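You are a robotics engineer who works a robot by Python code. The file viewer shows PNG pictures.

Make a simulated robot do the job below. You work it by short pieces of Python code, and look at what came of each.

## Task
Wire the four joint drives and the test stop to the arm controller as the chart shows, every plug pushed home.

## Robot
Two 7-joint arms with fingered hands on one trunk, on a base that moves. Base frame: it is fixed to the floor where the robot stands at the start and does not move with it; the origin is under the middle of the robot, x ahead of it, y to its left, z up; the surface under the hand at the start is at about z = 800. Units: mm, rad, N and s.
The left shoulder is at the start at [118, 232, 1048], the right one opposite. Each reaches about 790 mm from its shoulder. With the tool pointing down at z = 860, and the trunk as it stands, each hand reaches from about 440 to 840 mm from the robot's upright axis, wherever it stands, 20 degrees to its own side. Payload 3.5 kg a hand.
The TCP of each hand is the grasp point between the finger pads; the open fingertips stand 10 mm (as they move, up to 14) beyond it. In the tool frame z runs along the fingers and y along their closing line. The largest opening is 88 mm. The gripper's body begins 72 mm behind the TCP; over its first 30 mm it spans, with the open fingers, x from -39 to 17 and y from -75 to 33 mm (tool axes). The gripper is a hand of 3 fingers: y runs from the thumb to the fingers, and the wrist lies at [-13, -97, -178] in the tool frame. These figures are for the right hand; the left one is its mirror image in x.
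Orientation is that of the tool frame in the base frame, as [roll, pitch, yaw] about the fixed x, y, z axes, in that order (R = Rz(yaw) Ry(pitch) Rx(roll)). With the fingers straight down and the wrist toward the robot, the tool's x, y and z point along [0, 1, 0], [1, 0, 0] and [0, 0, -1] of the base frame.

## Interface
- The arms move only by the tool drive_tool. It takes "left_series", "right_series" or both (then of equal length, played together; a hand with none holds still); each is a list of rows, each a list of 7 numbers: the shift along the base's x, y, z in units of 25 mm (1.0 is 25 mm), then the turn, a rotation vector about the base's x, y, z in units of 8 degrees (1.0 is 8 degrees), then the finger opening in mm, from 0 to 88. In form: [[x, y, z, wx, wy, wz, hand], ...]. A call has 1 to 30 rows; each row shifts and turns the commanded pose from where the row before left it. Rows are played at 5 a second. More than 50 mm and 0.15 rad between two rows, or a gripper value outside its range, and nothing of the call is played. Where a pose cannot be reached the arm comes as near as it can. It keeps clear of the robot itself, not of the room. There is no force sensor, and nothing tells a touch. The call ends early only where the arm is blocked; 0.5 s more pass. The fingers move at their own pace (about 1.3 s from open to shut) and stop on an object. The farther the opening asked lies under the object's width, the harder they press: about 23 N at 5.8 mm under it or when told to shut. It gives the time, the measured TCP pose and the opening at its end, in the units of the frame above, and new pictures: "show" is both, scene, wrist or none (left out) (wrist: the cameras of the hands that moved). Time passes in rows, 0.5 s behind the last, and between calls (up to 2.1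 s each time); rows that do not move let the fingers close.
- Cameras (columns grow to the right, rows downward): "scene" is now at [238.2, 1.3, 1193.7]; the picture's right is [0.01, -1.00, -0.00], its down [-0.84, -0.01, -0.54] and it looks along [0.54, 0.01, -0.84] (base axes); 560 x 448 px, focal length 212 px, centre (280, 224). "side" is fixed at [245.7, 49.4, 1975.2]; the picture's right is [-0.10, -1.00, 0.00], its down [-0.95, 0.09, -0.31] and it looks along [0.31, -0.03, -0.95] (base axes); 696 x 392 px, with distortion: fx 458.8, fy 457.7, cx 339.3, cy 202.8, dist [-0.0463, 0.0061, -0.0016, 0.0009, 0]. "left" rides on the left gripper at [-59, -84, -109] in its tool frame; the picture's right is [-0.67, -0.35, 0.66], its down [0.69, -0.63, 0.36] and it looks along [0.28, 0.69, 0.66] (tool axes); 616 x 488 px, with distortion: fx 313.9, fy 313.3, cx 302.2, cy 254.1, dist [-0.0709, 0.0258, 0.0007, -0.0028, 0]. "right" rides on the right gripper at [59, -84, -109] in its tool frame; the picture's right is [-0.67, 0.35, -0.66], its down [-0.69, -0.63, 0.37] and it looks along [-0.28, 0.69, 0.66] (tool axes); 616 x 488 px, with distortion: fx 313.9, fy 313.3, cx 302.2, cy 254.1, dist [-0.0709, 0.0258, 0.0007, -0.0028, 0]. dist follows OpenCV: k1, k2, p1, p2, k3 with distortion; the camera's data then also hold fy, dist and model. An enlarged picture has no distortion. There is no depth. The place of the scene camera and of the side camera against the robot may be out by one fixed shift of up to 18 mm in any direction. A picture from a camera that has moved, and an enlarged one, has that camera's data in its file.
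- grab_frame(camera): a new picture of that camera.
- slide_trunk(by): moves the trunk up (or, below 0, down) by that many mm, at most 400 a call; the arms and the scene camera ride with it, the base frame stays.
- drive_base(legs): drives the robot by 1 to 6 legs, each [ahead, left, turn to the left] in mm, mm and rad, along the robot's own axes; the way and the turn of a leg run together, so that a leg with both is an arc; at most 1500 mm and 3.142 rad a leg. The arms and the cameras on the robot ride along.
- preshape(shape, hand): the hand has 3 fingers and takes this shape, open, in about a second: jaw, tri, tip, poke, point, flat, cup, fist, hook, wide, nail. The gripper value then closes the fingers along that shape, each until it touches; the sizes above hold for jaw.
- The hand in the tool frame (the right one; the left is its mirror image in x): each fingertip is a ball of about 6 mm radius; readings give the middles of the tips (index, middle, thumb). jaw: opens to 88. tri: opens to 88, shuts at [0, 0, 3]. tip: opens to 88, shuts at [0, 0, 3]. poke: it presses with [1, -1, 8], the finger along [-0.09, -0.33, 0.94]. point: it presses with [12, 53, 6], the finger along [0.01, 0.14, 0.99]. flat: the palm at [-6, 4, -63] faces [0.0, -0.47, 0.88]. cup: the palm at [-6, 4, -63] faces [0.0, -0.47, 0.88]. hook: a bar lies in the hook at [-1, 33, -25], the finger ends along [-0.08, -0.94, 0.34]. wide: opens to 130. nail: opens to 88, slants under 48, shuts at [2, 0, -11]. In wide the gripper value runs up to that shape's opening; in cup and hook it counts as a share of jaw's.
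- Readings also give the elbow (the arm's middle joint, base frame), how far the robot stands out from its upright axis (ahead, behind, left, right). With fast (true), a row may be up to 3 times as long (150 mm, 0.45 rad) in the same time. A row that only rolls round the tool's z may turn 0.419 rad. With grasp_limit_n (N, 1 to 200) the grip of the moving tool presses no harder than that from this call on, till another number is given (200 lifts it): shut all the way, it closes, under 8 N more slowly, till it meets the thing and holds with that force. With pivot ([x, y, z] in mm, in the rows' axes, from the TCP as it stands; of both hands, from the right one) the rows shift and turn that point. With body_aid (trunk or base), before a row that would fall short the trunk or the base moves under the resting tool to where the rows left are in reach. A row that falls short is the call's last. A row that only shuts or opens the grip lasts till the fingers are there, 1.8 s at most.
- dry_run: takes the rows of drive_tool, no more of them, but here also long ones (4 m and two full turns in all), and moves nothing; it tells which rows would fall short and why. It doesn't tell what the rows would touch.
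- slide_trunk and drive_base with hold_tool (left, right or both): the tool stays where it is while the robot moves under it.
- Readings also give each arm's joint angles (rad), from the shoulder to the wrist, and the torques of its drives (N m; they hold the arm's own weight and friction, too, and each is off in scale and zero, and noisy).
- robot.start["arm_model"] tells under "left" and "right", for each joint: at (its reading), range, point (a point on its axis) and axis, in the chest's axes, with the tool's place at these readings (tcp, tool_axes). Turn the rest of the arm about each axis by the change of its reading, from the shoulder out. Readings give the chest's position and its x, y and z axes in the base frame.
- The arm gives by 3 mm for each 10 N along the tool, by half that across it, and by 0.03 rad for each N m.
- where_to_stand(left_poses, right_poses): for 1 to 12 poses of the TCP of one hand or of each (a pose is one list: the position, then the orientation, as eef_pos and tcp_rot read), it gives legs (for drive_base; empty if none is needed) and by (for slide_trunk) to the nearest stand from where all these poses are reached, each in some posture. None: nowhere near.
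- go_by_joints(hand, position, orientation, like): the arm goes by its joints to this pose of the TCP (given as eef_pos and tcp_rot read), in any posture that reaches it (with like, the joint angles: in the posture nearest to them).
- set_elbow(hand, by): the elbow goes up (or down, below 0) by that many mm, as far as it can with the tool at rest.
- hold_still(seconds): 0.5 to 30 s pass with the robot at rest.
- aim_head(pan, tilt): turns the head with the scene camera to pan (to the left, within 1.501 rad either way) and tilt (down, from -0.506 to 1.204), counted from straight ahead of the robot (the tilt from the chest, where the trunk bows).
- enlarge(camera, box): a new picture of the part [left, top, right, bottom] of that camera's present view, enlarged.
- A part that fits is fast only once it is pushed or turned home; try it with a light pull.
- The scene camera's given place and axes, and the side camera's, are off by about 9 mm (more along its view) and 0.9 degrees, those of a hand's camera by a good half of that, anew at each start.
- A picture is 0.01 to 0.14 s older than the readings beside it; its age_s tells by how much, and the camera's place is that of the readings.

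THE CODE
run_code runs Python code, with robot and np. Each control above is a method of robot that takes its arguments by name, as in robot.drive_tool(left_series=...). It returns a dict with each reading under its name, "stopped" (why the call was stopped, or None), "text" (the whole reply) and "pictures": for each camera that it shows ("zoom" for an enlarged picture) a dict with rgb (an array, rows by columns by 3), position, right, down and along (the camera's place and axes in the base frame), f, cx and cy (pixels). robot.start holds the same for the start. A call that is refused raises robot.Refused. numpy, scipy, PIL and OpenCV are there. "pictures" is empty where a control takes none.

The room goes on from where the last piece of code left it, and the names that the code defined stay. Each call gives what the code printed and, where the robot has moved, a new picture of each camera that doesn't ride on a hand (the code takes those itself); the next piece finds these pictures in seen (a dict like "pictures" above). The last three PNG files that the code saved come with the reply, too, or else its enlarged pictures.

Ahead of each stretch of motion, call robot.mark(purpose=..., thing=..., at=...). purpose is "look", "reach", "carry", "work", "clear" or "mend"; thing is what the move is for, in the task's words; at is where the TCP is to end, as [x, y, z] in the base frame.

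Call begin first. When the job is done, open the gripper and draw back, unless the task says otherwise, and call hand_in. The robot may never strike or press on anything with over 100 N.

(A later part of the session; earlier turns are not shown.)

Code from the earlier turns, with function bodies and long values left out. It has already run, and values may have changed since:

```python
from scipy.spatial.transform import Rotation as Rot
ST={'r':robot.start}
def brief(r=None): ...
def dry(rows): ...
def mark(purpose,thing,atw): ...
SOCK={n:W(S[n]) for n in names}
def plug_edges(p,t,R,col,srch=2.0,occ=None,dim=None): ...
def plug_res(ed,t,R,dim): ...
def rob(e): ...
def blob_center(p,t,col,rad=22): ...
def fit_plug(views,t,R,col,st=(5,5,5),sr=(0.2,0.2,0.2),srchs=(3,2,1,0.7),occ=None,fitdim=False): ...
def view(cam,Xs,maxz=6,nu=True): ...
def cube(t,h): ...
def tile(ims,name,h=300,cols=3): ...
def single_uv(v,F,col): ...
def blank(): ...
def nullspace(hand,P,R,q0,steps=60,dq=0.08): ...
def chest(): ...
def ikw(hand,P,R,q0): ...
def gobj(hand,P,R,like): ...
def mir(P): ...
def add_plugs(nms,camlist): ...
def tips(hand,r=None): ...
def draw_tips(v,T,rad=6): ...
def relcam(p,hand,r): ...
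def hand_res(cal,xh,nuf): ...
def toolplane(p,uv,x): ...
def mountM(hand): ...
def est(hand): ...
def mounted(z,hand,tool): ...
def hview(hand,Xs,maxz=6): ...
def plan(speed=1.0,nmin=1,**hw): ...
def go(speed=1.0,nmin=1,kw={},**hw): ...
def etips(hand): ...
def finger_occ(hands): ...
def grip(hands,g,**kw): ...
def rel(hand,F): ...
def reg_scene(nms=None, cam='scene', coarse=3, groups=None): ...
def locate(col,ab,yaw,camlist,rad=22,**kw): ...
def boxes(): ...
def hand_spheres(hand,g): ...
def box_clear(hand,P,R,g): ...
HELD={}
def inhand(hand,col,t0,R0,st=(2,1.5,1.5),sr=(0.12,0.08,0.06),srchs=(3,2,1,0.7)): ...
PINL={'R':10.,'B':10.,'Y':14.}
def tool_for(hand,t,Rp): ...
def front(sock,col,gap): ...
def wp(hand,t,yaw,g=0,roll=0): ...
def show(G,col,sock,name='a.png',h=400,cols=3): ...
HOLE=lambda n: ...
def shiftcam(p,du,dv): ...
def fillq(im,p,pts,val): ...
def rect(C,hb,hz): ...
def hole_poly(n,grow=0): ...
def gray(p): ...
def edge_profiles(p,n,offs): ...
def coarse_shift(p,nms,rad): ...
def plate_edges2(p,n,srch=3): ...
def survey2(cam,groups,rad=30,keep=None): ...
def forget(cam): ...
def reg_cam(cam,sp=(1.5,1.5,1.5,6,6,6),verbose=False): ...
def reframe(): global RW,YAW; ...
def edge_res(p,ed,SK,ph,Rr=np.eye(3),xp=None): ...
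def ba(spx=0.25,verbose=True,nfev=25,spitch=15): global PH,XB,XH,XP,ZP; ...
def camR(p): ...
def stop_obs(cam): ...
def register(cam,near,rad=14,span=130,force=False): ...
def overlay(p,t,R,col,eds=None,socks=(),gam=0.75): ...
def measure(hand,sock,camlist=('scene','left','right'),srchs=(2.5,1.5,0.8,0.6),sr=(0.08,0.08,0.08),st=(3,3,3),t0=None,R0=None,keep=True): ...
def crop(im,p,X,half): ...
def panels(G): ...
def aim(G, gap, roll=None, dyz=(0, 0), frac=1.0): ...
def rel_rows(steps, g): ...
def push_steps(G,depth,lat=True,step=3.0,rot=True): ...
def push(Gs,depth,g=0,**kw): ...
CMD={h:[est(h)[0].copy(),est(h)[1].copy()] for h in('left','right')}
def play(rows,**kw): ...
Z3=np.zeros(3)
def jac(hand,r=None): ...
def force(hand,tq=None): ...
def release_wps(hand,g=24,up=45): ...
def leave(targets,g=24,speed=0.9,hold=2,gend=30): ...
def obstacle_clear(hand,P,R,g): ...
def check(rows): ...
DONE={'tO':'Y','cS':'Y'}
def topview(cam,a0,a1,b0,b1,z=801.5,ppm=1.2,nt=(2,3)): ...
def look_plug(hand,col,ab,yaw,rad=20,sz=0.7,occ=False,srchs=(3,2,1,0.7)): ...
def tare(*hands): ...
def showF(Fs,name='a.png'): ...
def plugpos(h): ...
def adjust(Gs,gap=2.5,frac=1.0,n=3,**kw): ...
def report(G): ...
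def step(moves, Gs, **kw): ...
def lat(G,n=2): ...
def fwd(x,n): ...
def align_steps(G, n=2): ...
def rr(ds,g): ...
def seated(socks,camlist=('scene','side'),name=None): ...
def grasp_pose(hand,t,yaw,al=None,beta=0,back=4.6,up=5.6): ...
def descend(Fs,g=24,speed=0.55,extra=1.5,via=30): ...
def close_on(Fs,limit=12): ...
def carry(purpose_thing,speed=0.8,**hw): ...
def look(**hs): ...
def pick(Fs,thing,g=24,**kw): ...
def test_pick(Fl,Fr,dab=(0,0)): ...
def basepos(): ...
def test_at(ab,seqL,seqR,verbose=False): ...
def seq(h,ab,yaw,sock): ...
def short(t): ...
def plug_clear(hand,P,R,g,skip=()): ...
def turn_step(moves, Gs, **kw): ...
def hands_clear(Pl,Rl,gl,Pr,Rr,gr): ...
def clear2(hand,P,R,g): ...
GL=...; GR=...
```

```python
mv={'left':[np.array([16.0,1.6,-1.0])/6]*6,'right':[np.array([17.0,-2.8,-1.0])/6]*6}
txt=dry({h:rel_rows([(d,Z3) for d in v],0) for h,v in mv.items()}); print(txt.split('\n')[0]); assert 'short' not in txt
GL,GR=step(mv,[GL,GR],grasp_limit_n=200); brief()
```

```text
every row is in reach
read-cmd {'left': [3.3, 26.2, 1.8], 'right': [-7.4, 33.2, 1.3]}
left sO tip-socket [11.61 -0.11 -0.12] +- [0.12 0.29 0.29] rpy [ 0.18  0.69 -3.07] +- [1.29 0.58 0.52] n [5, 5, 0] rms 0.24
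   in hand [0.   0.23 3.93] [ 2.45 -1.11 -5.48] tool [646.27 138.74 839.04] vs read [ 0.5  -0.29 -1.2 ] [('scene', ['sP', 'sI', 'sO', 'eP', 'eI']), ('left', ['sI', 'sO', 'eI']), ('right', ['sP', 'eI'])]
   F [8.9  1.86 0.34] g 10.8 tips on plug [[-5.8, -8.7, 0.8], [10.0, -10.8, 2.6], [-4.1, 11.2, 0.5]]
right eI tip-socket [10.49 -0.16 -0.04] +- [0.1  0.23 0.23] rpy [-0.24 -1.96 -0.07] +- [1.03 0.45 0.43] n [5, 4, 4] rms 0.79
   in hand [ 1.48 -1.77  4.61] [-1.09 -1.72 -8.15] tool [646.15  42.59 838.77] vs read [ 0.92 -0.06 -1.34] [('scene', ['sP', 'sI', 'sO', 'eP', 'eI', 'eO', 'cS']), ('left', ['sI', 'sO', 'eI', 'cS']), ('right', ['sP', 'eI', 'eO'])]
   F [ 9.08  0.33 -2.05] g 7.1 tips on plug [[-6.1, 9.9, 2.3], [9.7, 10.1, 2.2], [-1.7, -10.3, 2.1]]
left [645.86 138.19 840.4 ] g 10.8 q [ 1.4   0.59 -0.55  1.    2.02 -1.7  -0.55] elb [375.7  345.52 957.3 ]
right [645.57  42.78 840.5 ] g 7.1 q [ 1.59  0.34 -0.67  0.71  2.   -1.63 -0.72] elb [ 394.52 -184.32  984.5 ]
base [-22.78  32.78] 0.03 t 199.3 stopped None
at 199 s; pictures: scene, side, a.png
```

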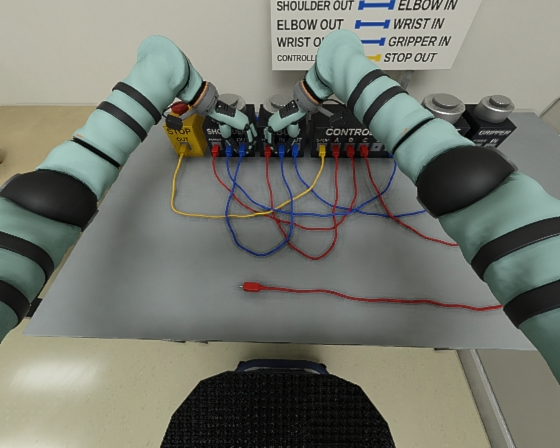

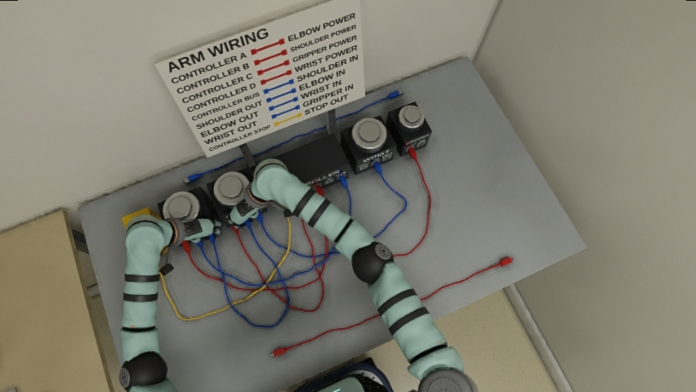

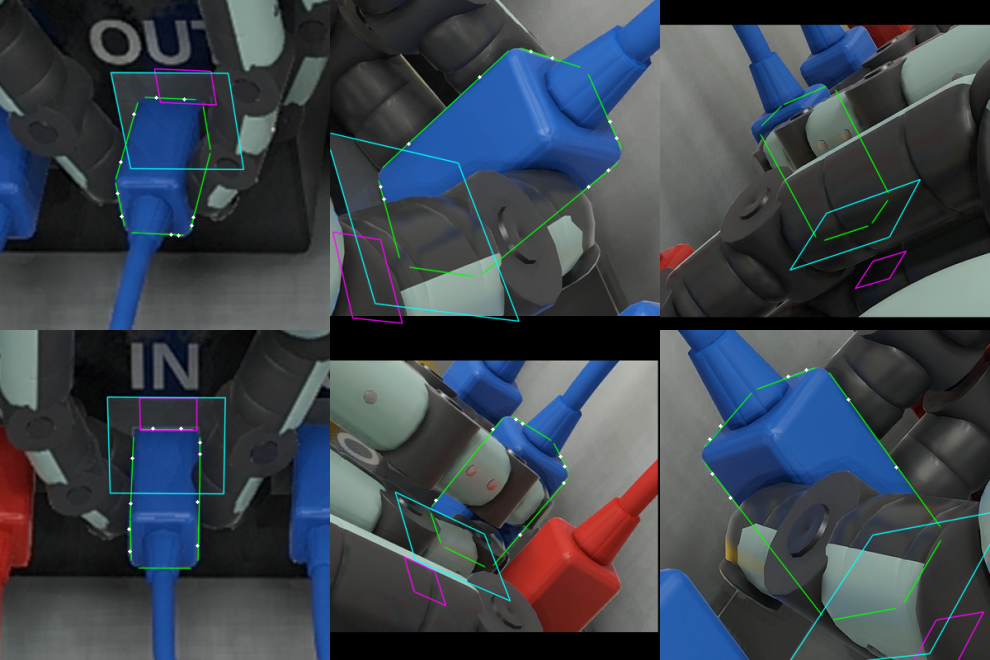

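```python
mv={'left':[np.array([3.0,-1.2,-0.4])/2]*2,'right':[np.array([4.2,-0.3,0.0])/2]*2}
txt=dry({h:rel_rows([(d,Z3) for d in v],0) for h,v in mv.items()}); print(txt.split('\n')[0]); assert 'short' not in txt
GL,GR=step(mv,[GL,GR]); brief()
```

```text
every row is in reach
read-cmd {'left': [2.3, 26.0, 1.4], 'right': [-9.1, 32.3, 1.1]}
left sO tip-socket [11.66 -0.22 -0.08] +- [0.12 0.29 0.29] rpy [ 0.32 -0.09 -3.58] +- [1.37 0.62 0.52] n [4, 5, 0] rms 0.38
   in hand [-1.47 -0.83  3.73] [ 2.6  -1.72 -5.81] tool [647.85 137.87 838.71] vs read [ 0.09  0.28 -0.77] [('scene', ['sP', 'sI', 'sO', 'eP', 'eI']), ('left', ['sI', 'sO']), ('right', ['eI'])]
   F [11.71  0.49 -1.05] g 10.1 tips on plug [[-9.6, -9.7, 0.6], [10.4, -10.6, 2.0], [-3.7, 9.5, 1.6]]
right eI tip-socket [11.3   0.1   0.36] +- [0.08 0.22 0.32] rpy [-0.83 -1.68  3.38] +- [1.02 0.57 0.4 ] n [5, 2, 4] rms 0.45
   in hand [ 3.72 -2.12  4.04] [-1.91 -1.34 -4.31] tool [649.23  41.91 839.05] vs read [ 1.56  0.48 -0.91] [('scene', ['sP', 'sI', 'sO', 'eP', 'eI', 'eO', 'cS']), ('left', ['sI', 'sO', 'cS']), ('right', ['eI', 'eO'])]
   F [10.13 -0.33 -2.38] g 7.8 tips on plug [[-4.4, 10.9, 1.7], [7.4, 11.0, 1.1], [-0.2, -9.7, 1.6]]
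left [647.38 137.06 838.5 ] g 10.1 q [ 1.41  0.58 -0.55  0.97  2.02 -1.7  -0.56] elb [376.24 336.92 960.1 ]
right [647.66  42.73 840.  ] g 7.8 q [ 1.61  0.33 -0.66  0.66  2.   -1.64 -0.75] elb [ 394.48 -180.62  988.5 ]
base [-22.78  32.78] 0.03 t 200.0 stopped None
at 200 s; pictures: scene, side, a.png
```

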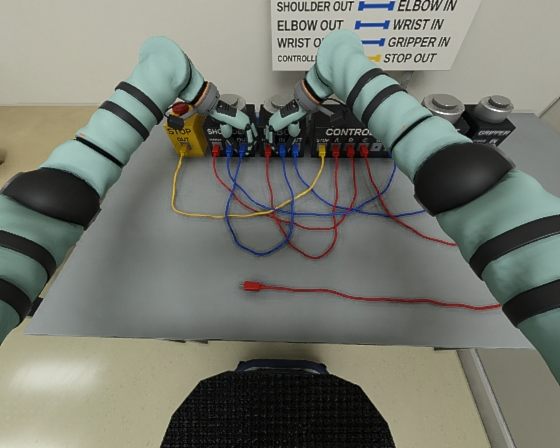

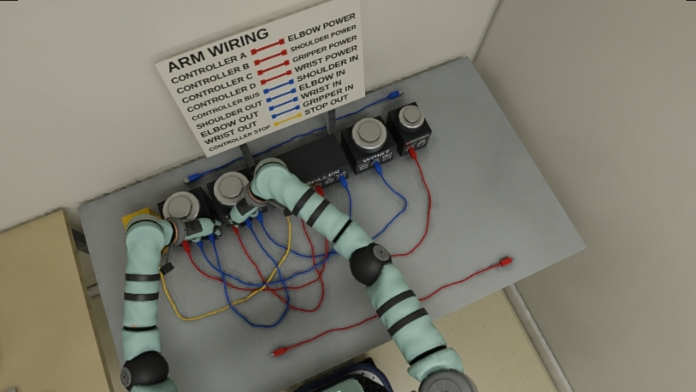

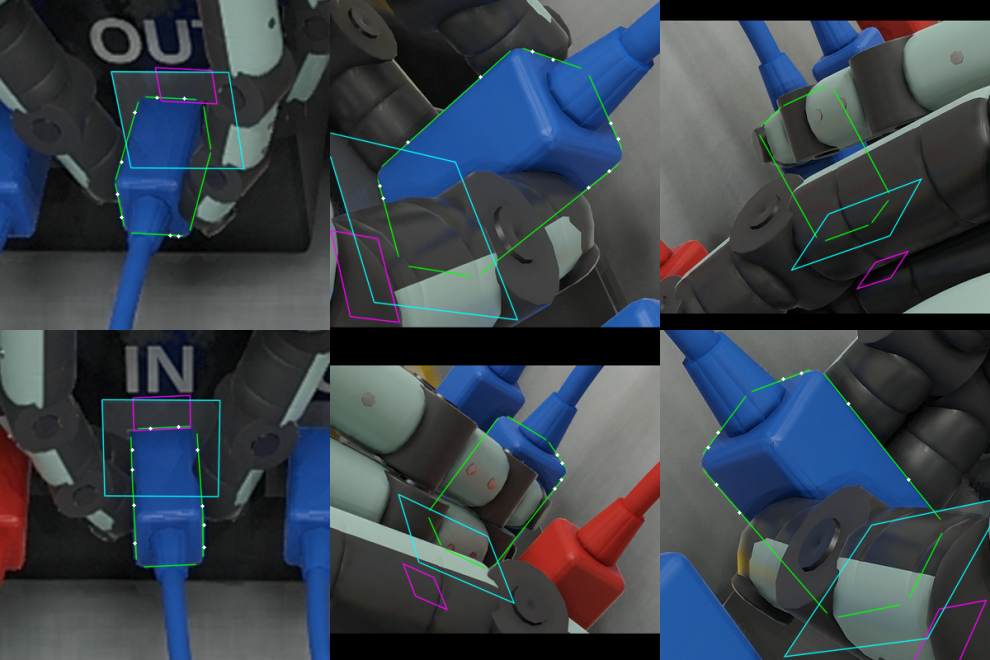

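```python
free={'left':np.array([8.0,26.4,-0.1]),'right':np.array([-3.3,30.6,-0.2])}
rows={}
for G in (GL,GR):
    h=G['hand']; P,R=est(h); Pu=CMD[h][0]+free[h]
    Pn,Rn=grasp_pose(h,SOCK[G['sock']]-[14.3,0,0],0,back=5.6,up=5.8); Pn=Pn-R[:,1]*1.0-(G['tool'][0]-P)*[0.5,0.5,1]
    d=Pn-Pu; w=Rot.from_matrix(Rn@R.T).as_rotvec(); print(h,d,np.degrees(w),plug_clear(h,Pn,Rn,17))
    d1=np.array([-4.5,0,0.6]); d2=d-d1
    rows[h]=rel_rows([(d1,Z3)],0)+rel_rows([(Z3,Z3)],17)+rel_rows([(d2/2,w/2)]*2,17)
print(dry(rows).split('\n')[0])
play(rows); 
for h,s in (('left','sO'),('right','eI')):
    P,R=est(h); HELD[h]['t']=R.T@(SOCK[s]-[14.5,0,0]-P); HELD[h]['R']=R.T
GL,GR=look(left='sO',right='eI')
```

```text
left [-12.49  -1.59   3.53] [ 2.27 -1.64 -2.2 ] {'sI': 3.5}
right [-13.02   1.43   3.01] [-0.94  0.34 -7.69] {'eP': 0.7, 'eO': 3.4}
every row is in reach
read-cmd {'left': [7.1, 27.7, -0.3], 'right': [-4.1, 30.6, 1.0]}
left sO tip-socket [11.47 -0.35 -0.01] +- [0.11 0.2  0.27] rpy [ 0.14 -0.5  -3.27] +- [1.04 0.6  0.4 ] n [6, 5, 1] rms 0.24
   in hand [ 5.3  -0.24  6.31] [ 0.3  -0.74 -3.72] tool [640.51 137.95 840.36] vs read [ 0.35  0.16 -0.89] [('scene', ['sP', 'sI', 'sO', 'eP', 'eI']), ('left', ['sI', 'sO']), ('right', ['sI', 'eP', 'eI'])]
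   F [-0.83  0.09 -0.22] g 19.2 tips on plug [[-14.0, -14.5, 2.4], [3.8, -14.7, 3.5], [-8.0, 14.1, 3.1]]
right eI tip-socket [11.36  0.27  0.13] +- [0.1  0.19 0.35] rpy [-0.72 -0.75  3.12] +- [0.88 0.77 0.37] n [6, 2, 3] rms 0.36
   in hand [-4.43 -2.46  7.46] [-0.45 -0.93  2.92] tool [641.11  42.22 841.6 ] vs read [ 1.4   1.06 -1.23] [('scene', ['sP', 'sI', 'sO', 'eP', 'eI', 'eO', 'cS']), ('left', ['sI', 'sO']), ('right', ['sI', 'eP', 'eI', 'eO'])]
   F [-1.31 -0.22  1.31] g 17.9 tips on plug [[-11.5, 15.3, 3.3], [-0.1, 16.4, 3.4], [-9.7, -13.0, 4.2]]
at 202 s; pictures: scene, side, a.png
```

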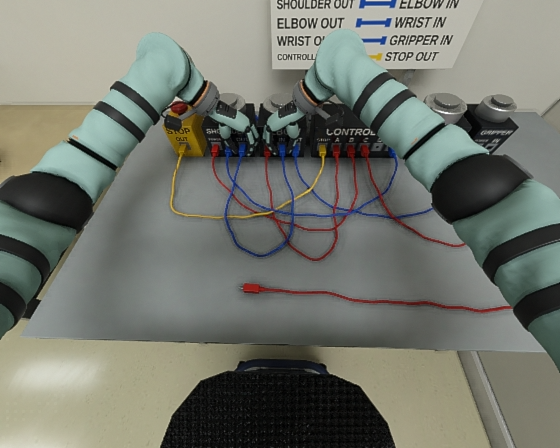

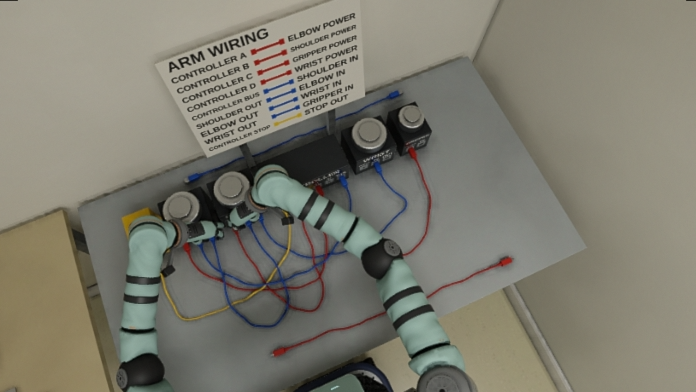

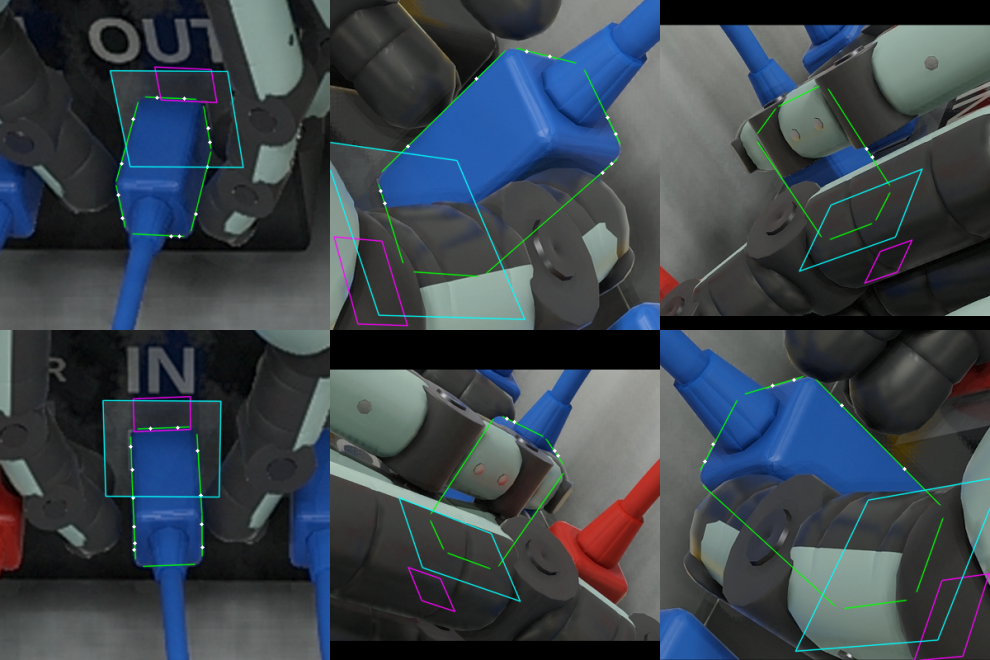

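```python
rows={'left':rel_rows([(np.array([2.2,-0.3,-0.6]),Z3)],17)+rel_rows([(Z3,Z3)],0),'right':rel_rows([(np.array([1.6,-0.8,-1.5]),Z3)],17)+rel_rows([(Z3,Z3)],0)}
rows['left']+=rel_rows([(np.array([5.5,0.3,-0.6])/3,Z3)]*3,0); rows['right']+=rel_rows([(np.array([5.5,-0.2,-0.6])/3,Z3)]*3,0)
play(rows,grasp_limit_n=200)
for h,s in (('left','sO'),('right','eI')):
    P,R=est(h); HELD[h]['t']=R.T@(SOCK[s]-[14.3,0,0]-P); HELD[h]['R']=R.T
GL,GR=look(left='sO',right='eI')
```

```text
read-cmd {'left': [2.8, 28.0, 1.8], 'right': [-8.9, 31.0, 0.8]}
left sO tip-socket [11.01  0.3   0.63] +- [0.34 0.27 0.4 ] rpy [0.52 0.44 1.18] +- [1.06 0.58 0.46] n [5, 4, 4] rms 0.33
   in hand [2.33 0.61 6.42] [ 0.74 -0.    0.91] tool [642.96 137.47 841.88] vs read [-0.52 -0.56 -0.26] [('scene', ['sP', 'sI', 'sO', 'eP', 'eI']), ('left', ['sI']), ('right', ['eI'])]
   F [ 7.97  2.62 -0.27] g 10.0 tips on plug [[-4.0, -9.5, 3.3], [7.3, -9.4, 4.8], [-3.5, 11.5, 4.3]]
right eI tip-socket [11.84  0.08 -0.03] +- [0.09 0.19 0.23] rpy [-0.99  0.    1.3 ] +- [0.77 0.45 0.35] n [7, 5, 4] rms 0.39
   in hand [-3.15 -1.19  4.95] [-1.01 -0.42  1.28] tool [643.16  41.57 839.46] vs read [ 1.22  1.   -1.02] [('scene', ['sP', 'sI', 'sO', 'eP', 'eI', 'eO', 'cS']), ('left', ['sI', 'eO']), ('right', ['eI', 'eO'])]
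   F [10.28 -3.32  0.72] g 8.6 tips on plug [[-9.1, 10.6, 1.0], [6.5, 11.3, 2.8], [-4.4, -11.4, 2.8]]
at 204 s; pictures: scene, side, a.png
```

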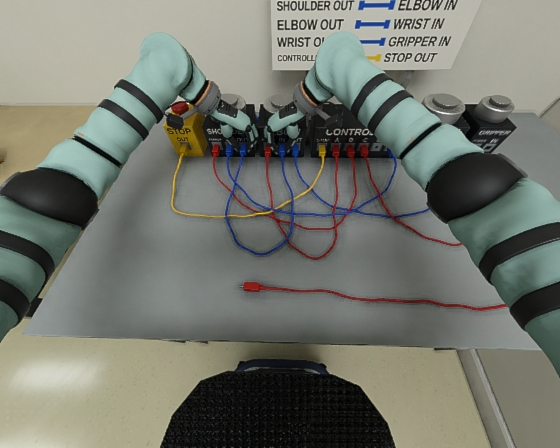

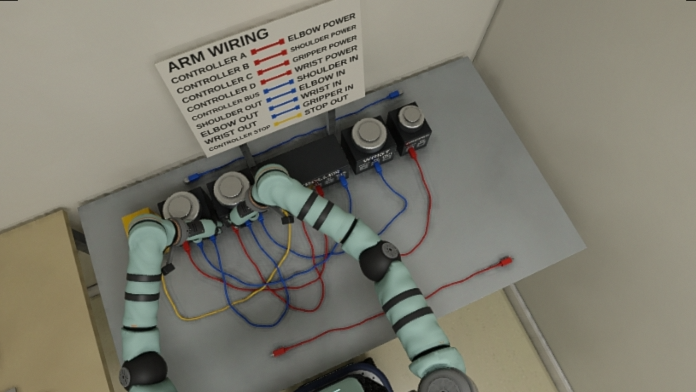

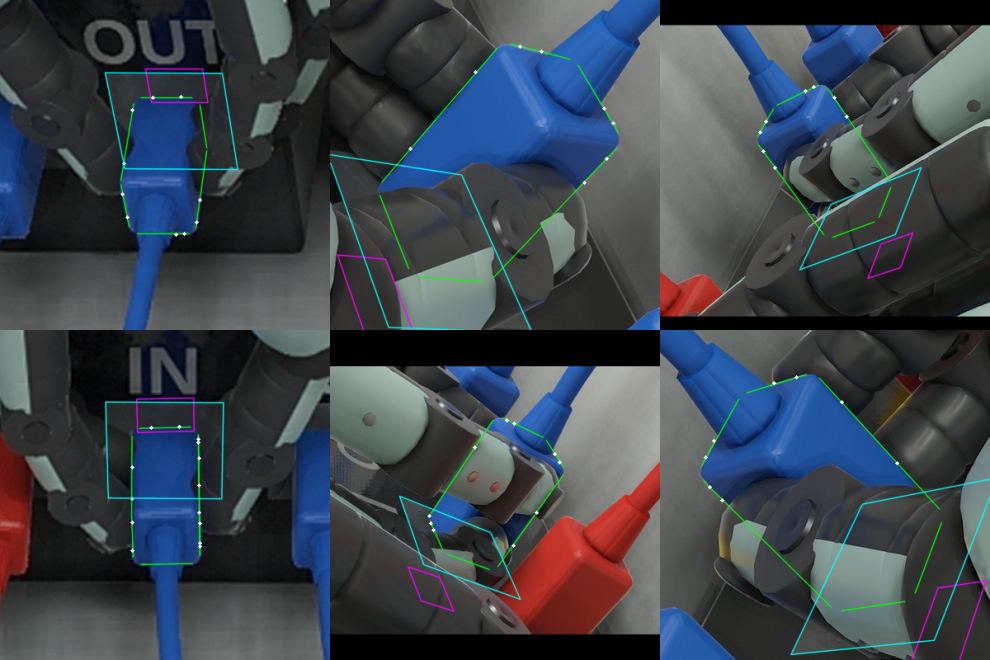

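```python
DONE.update(sO='B',eI='B')
seated(['sO','eI','sI','eO'],('scene',))
GL,GR=step({'left':[np.array([-7.6,-0.8,1.2])/3]*3,'right':[np.array([-8.0,1.4,1.2])/3]*3},[GL,GR])
seated(['sO','eI'],('scene',))
```

```text
sO gap -0.18 +- 0.39 [-0.06 -0.  ] [-0.53 -0.05  0.57] [5] 0.21
eI gap 0.12 +- 0.47 [-0.55 -0.  ] [-0.99  0.    1.44] [7] 0.28
sI gap 1.22 +- 0.4 [0.16 0.04] [-1.06 -0.8  -1.01] [5] 0.23
eO gap 0.66 +- 0.47 [ 0.02 -0.  ] [-0.22 -0.01 -0.39] [5] 0.53
read-cmd {'left': [9.1, 27.9, -0.4], 'right': [-2.6, 30.3, -1.6]}
left sO tip-socket [11.89  0.37  0.01] +- [0.11 0.26 0.27] rpy [0.22 0.05 0.74] +- [1.05 0.52 0.46] n [5, 4, 4] rms 0.32
   in hand [ 3.83 -0.08  5.7 ] [ 0.4  -0.29  0.31] tool [642.42 137.03 840.19] vs read [ 0.16 -0.14 -0.95] [('scene', ['sP', 'sI', 'sO', 'eP', 'eI']), ('left', ['sI', 'sO']), ('right', ['eI'])]
   F [-1.73 -0.03 -0.43] g 9.5 tips on plug [[-5.8, -9.8, 2.3], [6.0, -10.1, 3.8], [-2.8, 9.8, 3.3]]
right eI tip-socket [11.52  0.17  0.21] +- [0.11 0.18 0.24] rpy [-1.38 -1.24  1.63] +- [0.79 0.5  0.34] n [7, 3, 4] rms 0.29
   in hand [-4.5  -1.46  5.2 ] [-1.35 -1.32  1.99] tool [641.46  41.82 839.19] vs read [ 1.21  0.59 -0.15] [('scene', ['sP', 'sI', 'sO', 'eP', 'eI', 'eO', 'cS']), ('left', ['sI', 'sO']), ('right', ['eI', 'eO'])]
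   F [-4.52  1.61 -3.5 ] g 8.3 tips on plug [[-9.4, 9.2, 2.2], [4.3, 11.2, 3.0], [-5.1, -10.5, 2.2]]
sO gap 0.13 +- 0.38 [-0.    0.01] [-0.24 -0.58  0.34] [5] 0.2
eI gap 0.52 +- 0.46 [-0.61 -0.02] [-0.99  0.05  1.64] [7] 0.28
at 205 s; pictures: scene, side, a.png
```

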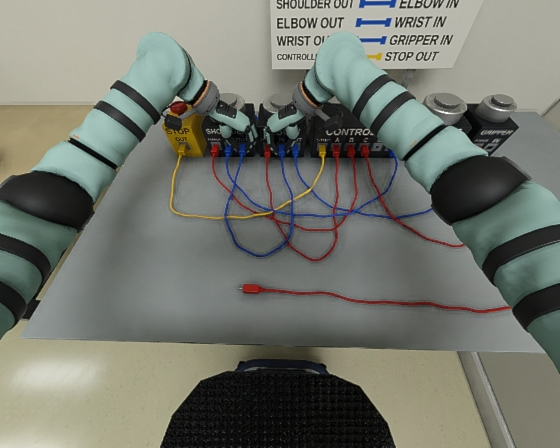

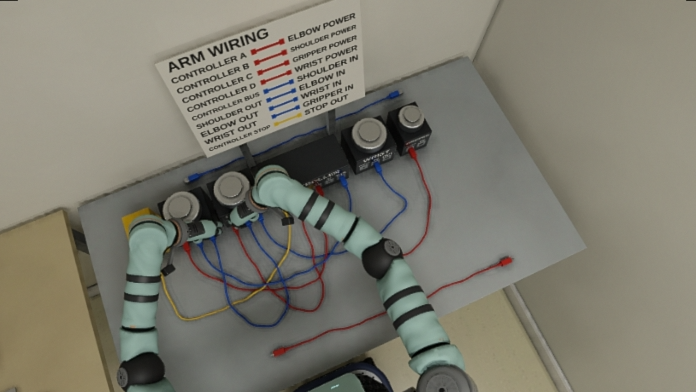

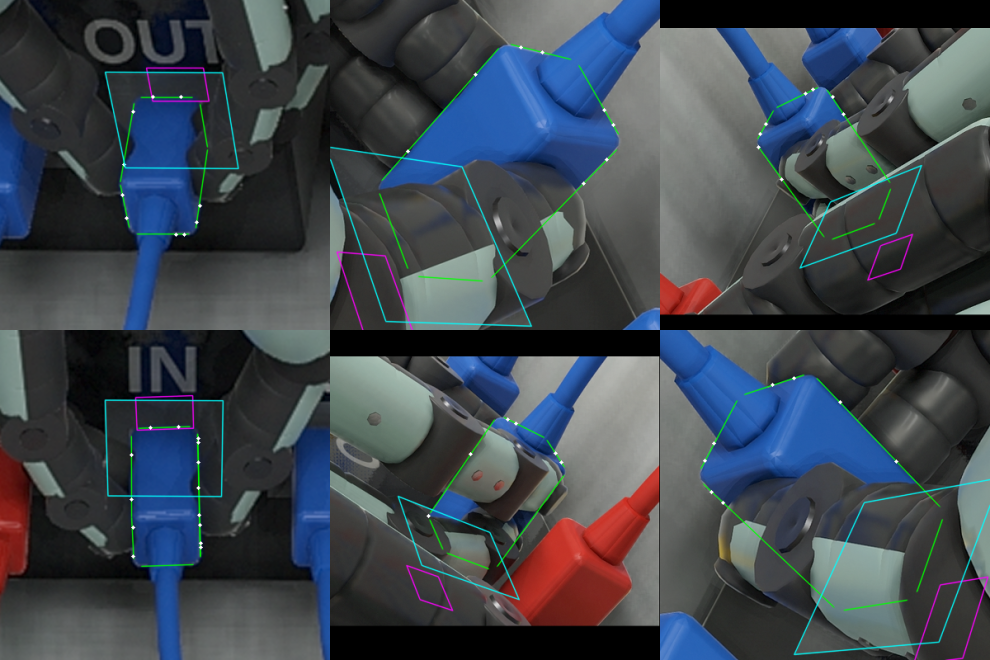

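```python
seated(['sP','sI'],('left',),'a.png')
seated(['tO','sP','sI','sO','eP','eI','eO','cS','cA'],('scene',))
seated(['eO','cS'],('right',),'b.png')
```

```text
sP gap 0.2 +- 3.0 [0. 0.] [0. 0. 0.] [] 9
sI gap 0.77 +- 0.2 [ 0.59 -0.14] [ 0.06 -0.11 -1.04] [5] 0.25
tO gap 0.62 +- 0.43 [-0.04 -0.01] [ 1.09  0.07 -0.36] [4] 0.13
sP gap 1.74 +- 0.37 [-0.07 -0.01] [ 2.09 -0.95 -0.66] [6] 0.24
sI gap 1.32 +- 0.4 [0.15 0.04] [-0.96 -0.85 -1.01] [5] 0.2
sO gap 0.22 +- 0.38 [-0.02  0.01] [-0.25 -0.57  0.34] [5] 0.23
eP gap 1.96 +- 0.56 [ 0.15 -0.01] [ 6.04  0.01 -0.44] [4] 0.21
eI gap 0.53 +- 0.46 [-0.62 -0.02] [-1.05  0.05  1.65] [7] 0.3
eO gap 0.74 +- 0.46 [ 0.05 -0.  ] [ 0.34 -0.04 -0.48] [5] 0.37
cS gap 0.73 +- 0.44 [ 0.44 -0.04] [-0.43 -0.22 -0.59] [5] 0.36
cA gap 0.65 +- 0.43 [ 0.83 -0.12] [-2.42 -0.14 -2.16] [5] 0.4
eO gap 1.0 +- 0.17 [-0.24  0.09] [ 0.35 -0.74 -0.37] [6] 0.22
cS gap 0.2 +- 3.0 [0. 0.] [0. 0. 0.] [] 9
at 205 s; pictures: a.png, b.png
```

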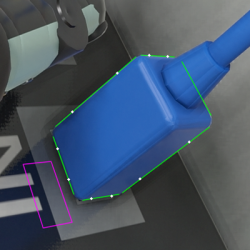

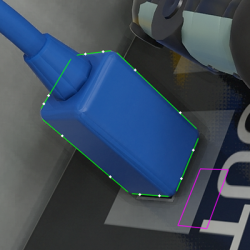

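```python
def release_wps(hand,g=24,up=45):
    P,R=est(hand); return [(P+[0,0,1.0],R,g),(P+[-1.5,0,13],R,g),(P+[-18,0,up],R,g)]
pre={'left':rel_rows([(np.array([3.0,0,-0.4]),Z3),(Z3,Z3),(np.array([-1.5,0,0.3]),Z3)],0),'right':rel_rows([(np.array([5.0,0.3,-0.2]),Z3),(Z3,Z3),(np.array([-2.8,-0.9,0.6]),Z3)],0)}
rows={}
for h,s in (('left',1),('right',-1)):
    rows[h]=pre[h]+rel_rows([(Z3,Z3),(np.array([0,0,5.]),Z3),(np.array([-1,0,10.]),Z3),(np.array([-10,s*8,18.]),Z3),(np.array([-9,s*8,12.]),Z3)],17)
print(dry(rows).split('\n')[0],check(rows))
mark('clear','blue cable SHOULDER OUT - ELBOW IN',est('left')[0]+[-20,16,45]); play(rows)
seated(['tO','sP','sI','sO','eP','eI','eO','cS','cA','cB'],('scene',),'b.png')
print(); seated(['sP','sI','sO','eP','eI','eO'],('left','right','scene'),'a.png')
```

```text
every row is in reach {'left': (np.float64(-0.9), 0), 'right': (np.float64(-5.4), 0), 'hands': 15, 'span': 129}
read-cmd {'left': [8.7, 27.8, -1.1], 'right': [-4.3, 30.4, -1.7]}
tO gap 0.63 +- 0.43 [-0.03 -0.01] [ 1.08  0.06 -0.1 ] [4] 0.1
sP gap 1.78 +- 0.37 [-0.07 -0.01] [ 1.68 -1.02 -0.68] [6] 0.3
sI gap 1.32 +- 0.37 [0.16 0.03] [-1.24 -0.76 -0.5 ] [6] 0.36
sO gap 0.51 +- 0.38 [0.55 0.07] [ 0.15 -0.16 -1.07] [6] 0.33
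eP gap 1.81 +- 0.46 [ 0.14 -0.01] [ 5.43 -0.01 -0.22] [5] 0.3
eI gap 1.04 +- 2.45 [-0.43 -0.01] [-1.88 -0.01  0.94] [4] 0.42
eO gap 0.66 +- 0.47 [ 0.04 -0.  ] [ 0.61 -0.07 -0.63] [5] 0.46
cS gap 0.7 +- 0.44 [ 0.4  -0.04] [-0.62 -0.22 -0.49] [5] 0.33
cA gap 0.73 +- 0.43 [ 0.81 -0.12] [-2.45 -0.14 -2.3 ] [5] 0.41
cB gap 1.27 +- 0.37 [-0.31  0.07] [-0.6  -0.81  1.92] [6] 0.25

sP gap 0.68 +- 0.06 [ 0.26 -0.82] [ 3.21 -1.5  -0.83] [4, 5, 6] 0.47
sI gap 0.51 +- 0.06 [ 0.41 -0.58] [ 0.17 -1.25 -0.66] [5, 5, 6] 0.44
sO gap 0.24 +- 0.06 [ 0.58 -0.1 ] [ 0.94 -0.2  -1.16] [4, 4, 6] 0.34
eP gap 0.83 +- 0.07 [ 0.2  -0.92] [ 4.66 -0.87 -0.56] [3, 4, 5] 0.77
eI gap 0.25 +- 0.06 [-0.43 -0.02] [-1.94  0.12  1.09] [4, 4, 4] 0.31
eO gap 0.52 +- 0.05 [ 0.15 -0.42] [ 0.45 -0.82 -0.43] [6, 6, 5] 0.51
at 208 s; pictures: scene, side, b.png, a.png
```

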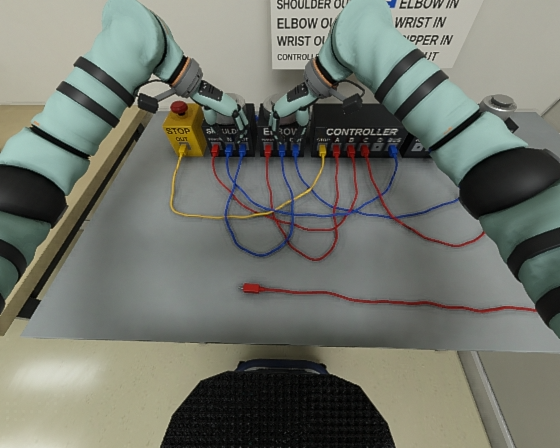

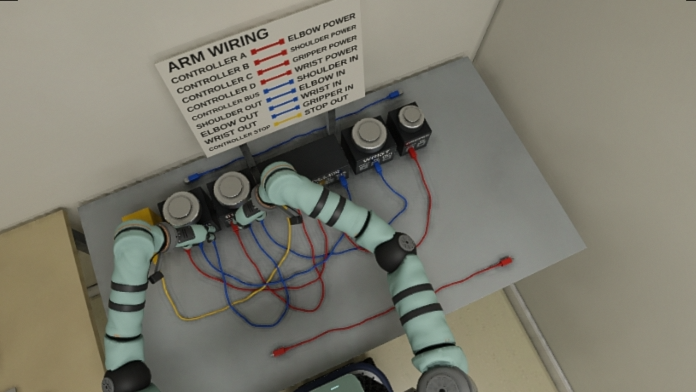

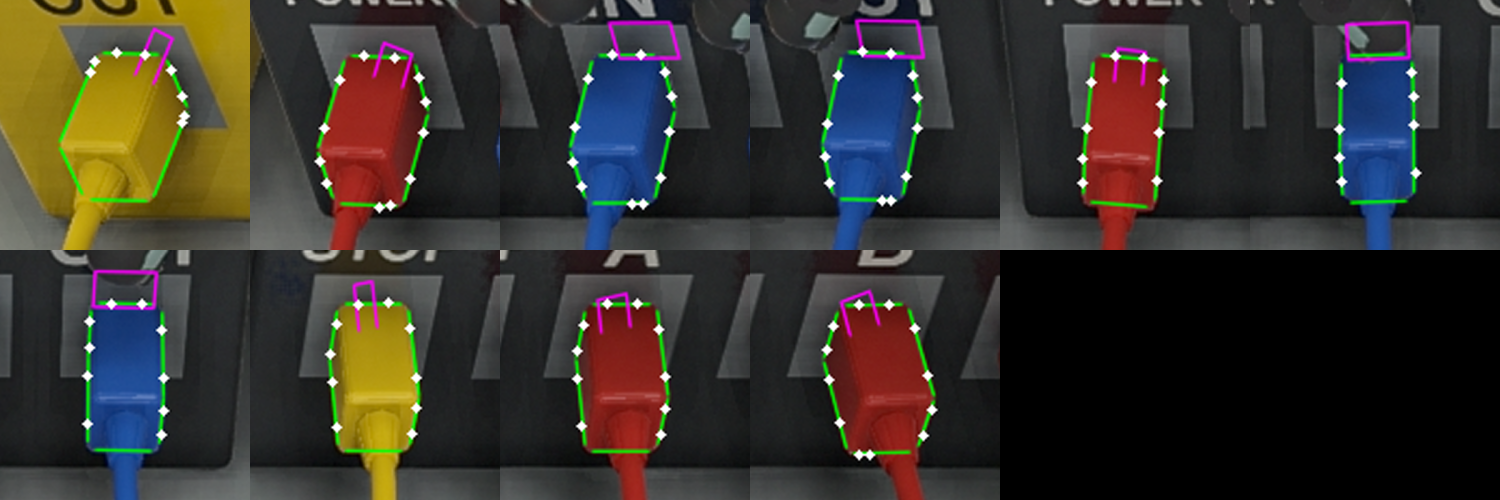

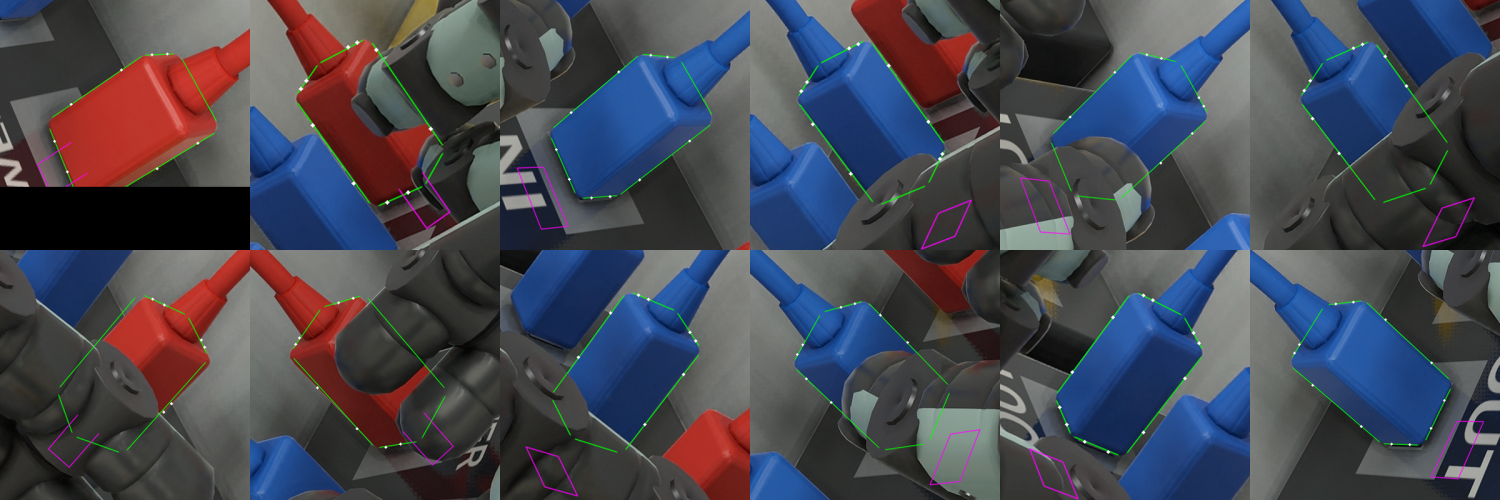

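```python
def seated2(socks,camlist=('scene','left','right','side')):
    for c in camlist:
        if c!='side': register(c,[SOCK[n][1] for n in socks],span=100)
    out={}
    for n in socks:
        col=DONE[n]; t=SOCK[n]-[14.3,0,0]; vs=[v for v in (view(c,cube(t,[20,14,14])) for c in camlist) if v is not None]
        F=fit_plug(vs,t,np.eye(3),col,st=(3,1,1),sr=(0.1,0.05,0.05),srchs=(1.5,0.8,0.6))
        tip=F['t']+F['R'][:,0]*(14+PINL[col])-SOCK[n]
        cor=max((F['t']+F['R']@np.array([14,sy*6,sz*6]))[0] for sy in(-1,1) for sz in(-1,1))
        print(n,'gap',round(SOCK[n][0]-F['t'][0]-14,2),'+-',F['sd'][0].round(2),'edge gap',round(SOCK[n][0]-cor,2),'tip yz',tip[1:],'rpy',np.degrees(Rot.from_matrix(F['R']).as_rotvec()).round(1),F['n'],round(F['rms'],2)); out[n]=F
    return out
_=seated2(['tO','sP','sI','sO','eP','eI','eO','cS','cA','cB']); blank()
```

```text
tO gap 0.38 +- 0.12 edge gap 0.18 tip yz [-0.15  0.11] rpy [ 2.9 -1.2 -0.8] [4, 4, 3] 0.3
sP gap 0.65 +- 0.06 edge gap 0.38 tip yz [-0.1  -0.16] rpy [ 3.2 -1.8 -0.8] [6, 4, 5, 3] 0.37
sI gap 0.49 +- 0.06 edge gap 0.26 tip yz [0.13 0.1 ] rpy [ 0.  -1.6 -0.6] [6, 5, 5, 2] 0.42
sO gap 0.23 +- 0.06 edge gap 0.09 tip yz [ 0.04 -0.02] rpy [ 0.8 -0.2 -1.2] [6, 4, 4, 0] 0.34
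eP gap 0.71 +- 0.06 edge gap 0.3 tip yz [0.03 0.21] rpy [ 5.4 -4.  -0.4] [5, 4, 5, 4] 0.32
eI gap 0.25 +- 0.06 edge gap 0.12 tip yz [ 0.05 -0.09] rpy [-1.9  0.2  1.1] [4, 4, 4, 1] 0.34
eO gap 0.53 +- 0.05 edge gap 0.39 tip yz [-0.05 -0.01] rpy [ 0.4 -0.9 -0.4] [5, 6, 6, 0] 0.5
cS gap 0.47 +- 0.11 edge gap 0.29 tip yz [0.1  0.22] rpy [-1.1 -1.2 -0.5] [5, 4, 2] 0.37
cA gap 0.57 +- 0.17 edge gap 0.24 tip yz [-0.16  0.06] rpy [-2.4 -1.  -2.2] [5, 2, 0] 0.3
cB gap 0.5 +- 0.16 edge gap 0.09 tip yz [0.3 0.2] rpy [-0.4 -1.8  2.2] [6, 2, 0] 0.21
at 208 s; pictures: z.png
```

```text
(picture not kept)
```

```python
RP={'left':('sP',dict(beta=np.radians(6),back=4.6,up=6.0)),'right':('eP',dict(beta=np.radians(-3),back=4.6,up=5.6))}
w={}
for h,(s,kw) in RP.items():
    P,R=grasp_pose(h,SOCK[s]-[14.5,0,0.6],0,**kw); print(h,plug_clear(h,P,R,17,skip=[s]),clear2(h,P+[2,0,0],R,17))
    w[h]=[(P+[-8,0,32],R,18),(P+[-1,0,15],R,18)]
rows=plan(0.6,**w); print(len(rows['left']),dry(rows).split('\n')[0],check(rows))
mark('mend','red plugs at SHOULDER POWER and ELBOW POWER',w['left'][-1][0]-[0,0,15]); play(rows)
for h,(s,kw) in RP.items():
    P,R=est(h); HELD[h]=dict(col='R',t=R.T@(SOCK[s]-[14.6,0,0.8]-P),R=R.T)
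GL,GR=look(left='sP',right='eP')
```

```text
left {'sI': 0.7} {'cylsI': (np.float64(0.6), [27.0, 20.0, -82.0, 12.0]), 'face': (np.float64(1.5), [12.0, 30.0, -46.0, 9.0])}
right {'eI': 4.2} {'cyleI': (np.float64(7.0), [-27.0, -10.0, -90.0, 12.0]), 'face': (np.float64(1.5), [-12.0, 30.0, -46.0, 9.0])}
4 every row is in reach {'left': (np.float64(4.6), 3), 'right': (np.float64(4.6), 3), 'hands': 48, 'span': 128}
read-cmd {'left': [9.3, 29.3, 0.6], 'right': [-0.8, 32.5, -1.9]}
left sP tip-socket [ 9.21 -0.14  0.11] +- [0.07 0.19 0.2 ] rpy [ 2.57 -2.13 -0.92] +- [1.15 0.4  0.39] n [5, 4, 5] rms 0.2
   in hand [ 2.49 -2.58 23.04] [ 8.46 -2.11 -0.9 ] tool [640.95 205.35 856.88] vs read [-0.47  0.04 -0.39] [('scene', ['tO', 'sP', 'sI', 'sO']), ('left', ['sP', 'sI']), ('right', ['sP', 'sI'])]
   F [-0.68  0.18 -0.17] g 18.8 tips on plug [[-9.0, -13.6, 21.6], [6.2, -14.1, 22.8], [-4.4, 15.2, 18.2]]
right eP tip-socket [ 9.28 -0.01  0.18] +- [0.06 0.16 0.2 ] rpy [ 4.71 -4.   -0.59] +- [0.62 0.42 0.34] n [5, 5, 4] rms 0.38
   in hand [ 1.68 -2.14 20.44] [ 7.59 -4.33 -0.54] tool [645.66  78.53 853.81] vs read [ 1.22 -0.13 -0.81] [('scene', ['tO', 'sP', 'sI', 'sO', 'eP', 'eI', 'eO']), ('left', ['sP', 'sI', 'eP']), ('right', ['sP', 'sI', 'eP', 'eI', 'eO'])]
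   F [1.05 0.19 0.32] g 17.7 tips on plug [[-4.2, 17.8, 14.6], [10.9, 20.1, 14.7], [1.4, -10.6, 20.4]]
at 209 s; pictures: scene, side, a.png
```

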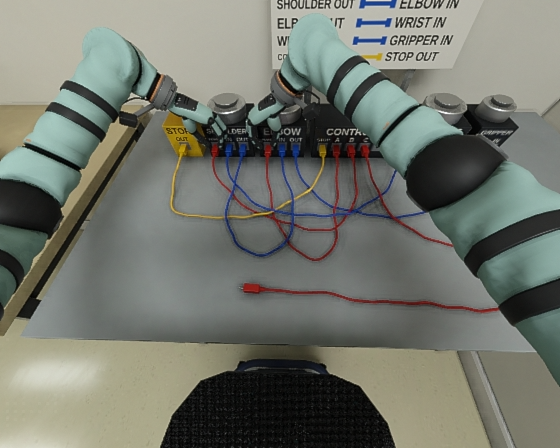

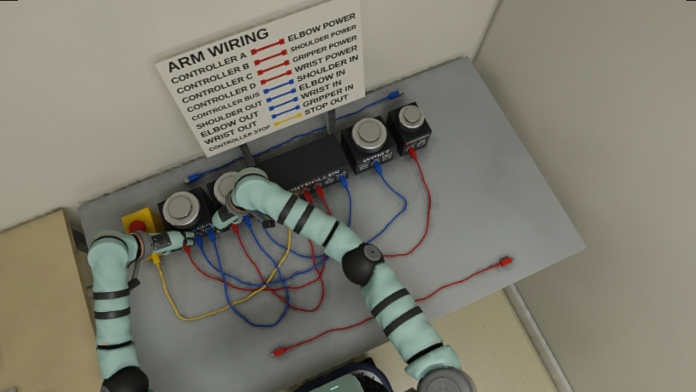

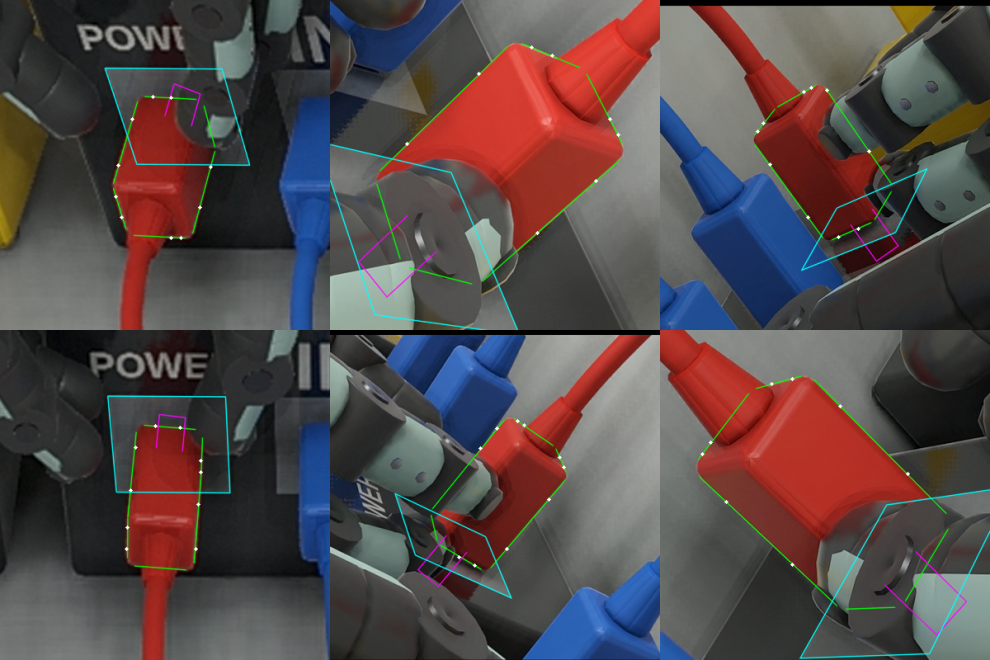

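```python
rows={}
for G,bias in ((GL,0.7),(GR,0.0)):
    h=G['hand']; Pt,Rt=G['tool']; T=np.array(ST['r'][h+'_fingertips'])@Rt.T+Pt; mid=(T[:2].mean(0)+T[2])/2
    want=G['t']+[-3.8,bias,3.0]; d=want-mid; print(h,d)
    dl=d*[1,1,0]
    rows[h]=rel_rows([(dl+[0,0,-3],Z3),(d-dl+[0,0,3])/2 if False else ((d-dl+[0,0,3])/2,Z3),((d-dl+[0,0,3])/2,Z3)],17)+rel_rows([(Z3,Z3)],0)
    rows[h]+=rel_rows([(np.array([5.6,0,0.3])/3,Z3)]*3,0)
tare('left','right'); mark('work','red plugs at SHOULDER POWER and ELBOW POWER',GL['t']+[-2,0,5])
play(rows,grasp_limit_n=200)
for h,(s,kw) in RP.items():
    P,R=est(h); HELD[h]=dict(col='R',t=R.T@(SOCK[s]-[14.3,0,0]-P),R=R.T)
GL,GR=look(left='sP',right='eP')
```

```text
left [ -0.15   0.88 -17.12]
right [ -4.96  -2.66 -14.91]
read-cmd {'left': [3.9, 28.7, 0.4], 'right': [-7.1, 34.0, -1.6]}
left sP tip-socket [9.63 0.3  0.15] +- [0.15 0.32 0.28] rpy [ 0.88 -0.14  1.99] +- [1.52 0.57 0.56] n [4, 4, 2] rms 0.42
   in hand [4.58 0.63 5.52] [ 6.74 -0.44  2.27] tool [641.45 205.95 839.88] vs read [-0.1   0.29 -0.32] [('scene', ['tO', 'sP', 'sI', 'sO']), ('left', ['sP']), ('right', ['sP'])]
   F [ 7.87 -0.02  1.59] g 8.4 tips on plug [[-11.5, -9.7, 2.8], [2.9, -10.0, 3.5], [-5.2, 11.3, 2.0]]
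right eP tip-socket [ 9.49 -0.51  0.07] +- [0.09 0.31 0.24] rpy [ 0.48  0.04 -4.58] +- [1.14 0.54 0.59] n [4, 4, 3] rms 0.52
   in hand [-5.59 -0.97  4.76] [ 3.38 -0.5  -4.65] tool [640.49  77.63 839.08] vs read [ 1.69  0.18 -1.26] [('scene', ['tO', 'sP', 'sI', 'sO', 'eP', 'eI', 'eO']), ('left', ['sP', 'eP', 'eI']), ('right', ['sP', 'eP', 'eI'])]
   F [10.59 -0.77  2.17] g 8.2 tips on plug [[-8.3, 10.9, 0.2], [3.9, 11.1, 0.1], [-6.8, -9.9, 3.0]]
at 212 s; pictures: scene, side, a.png
```

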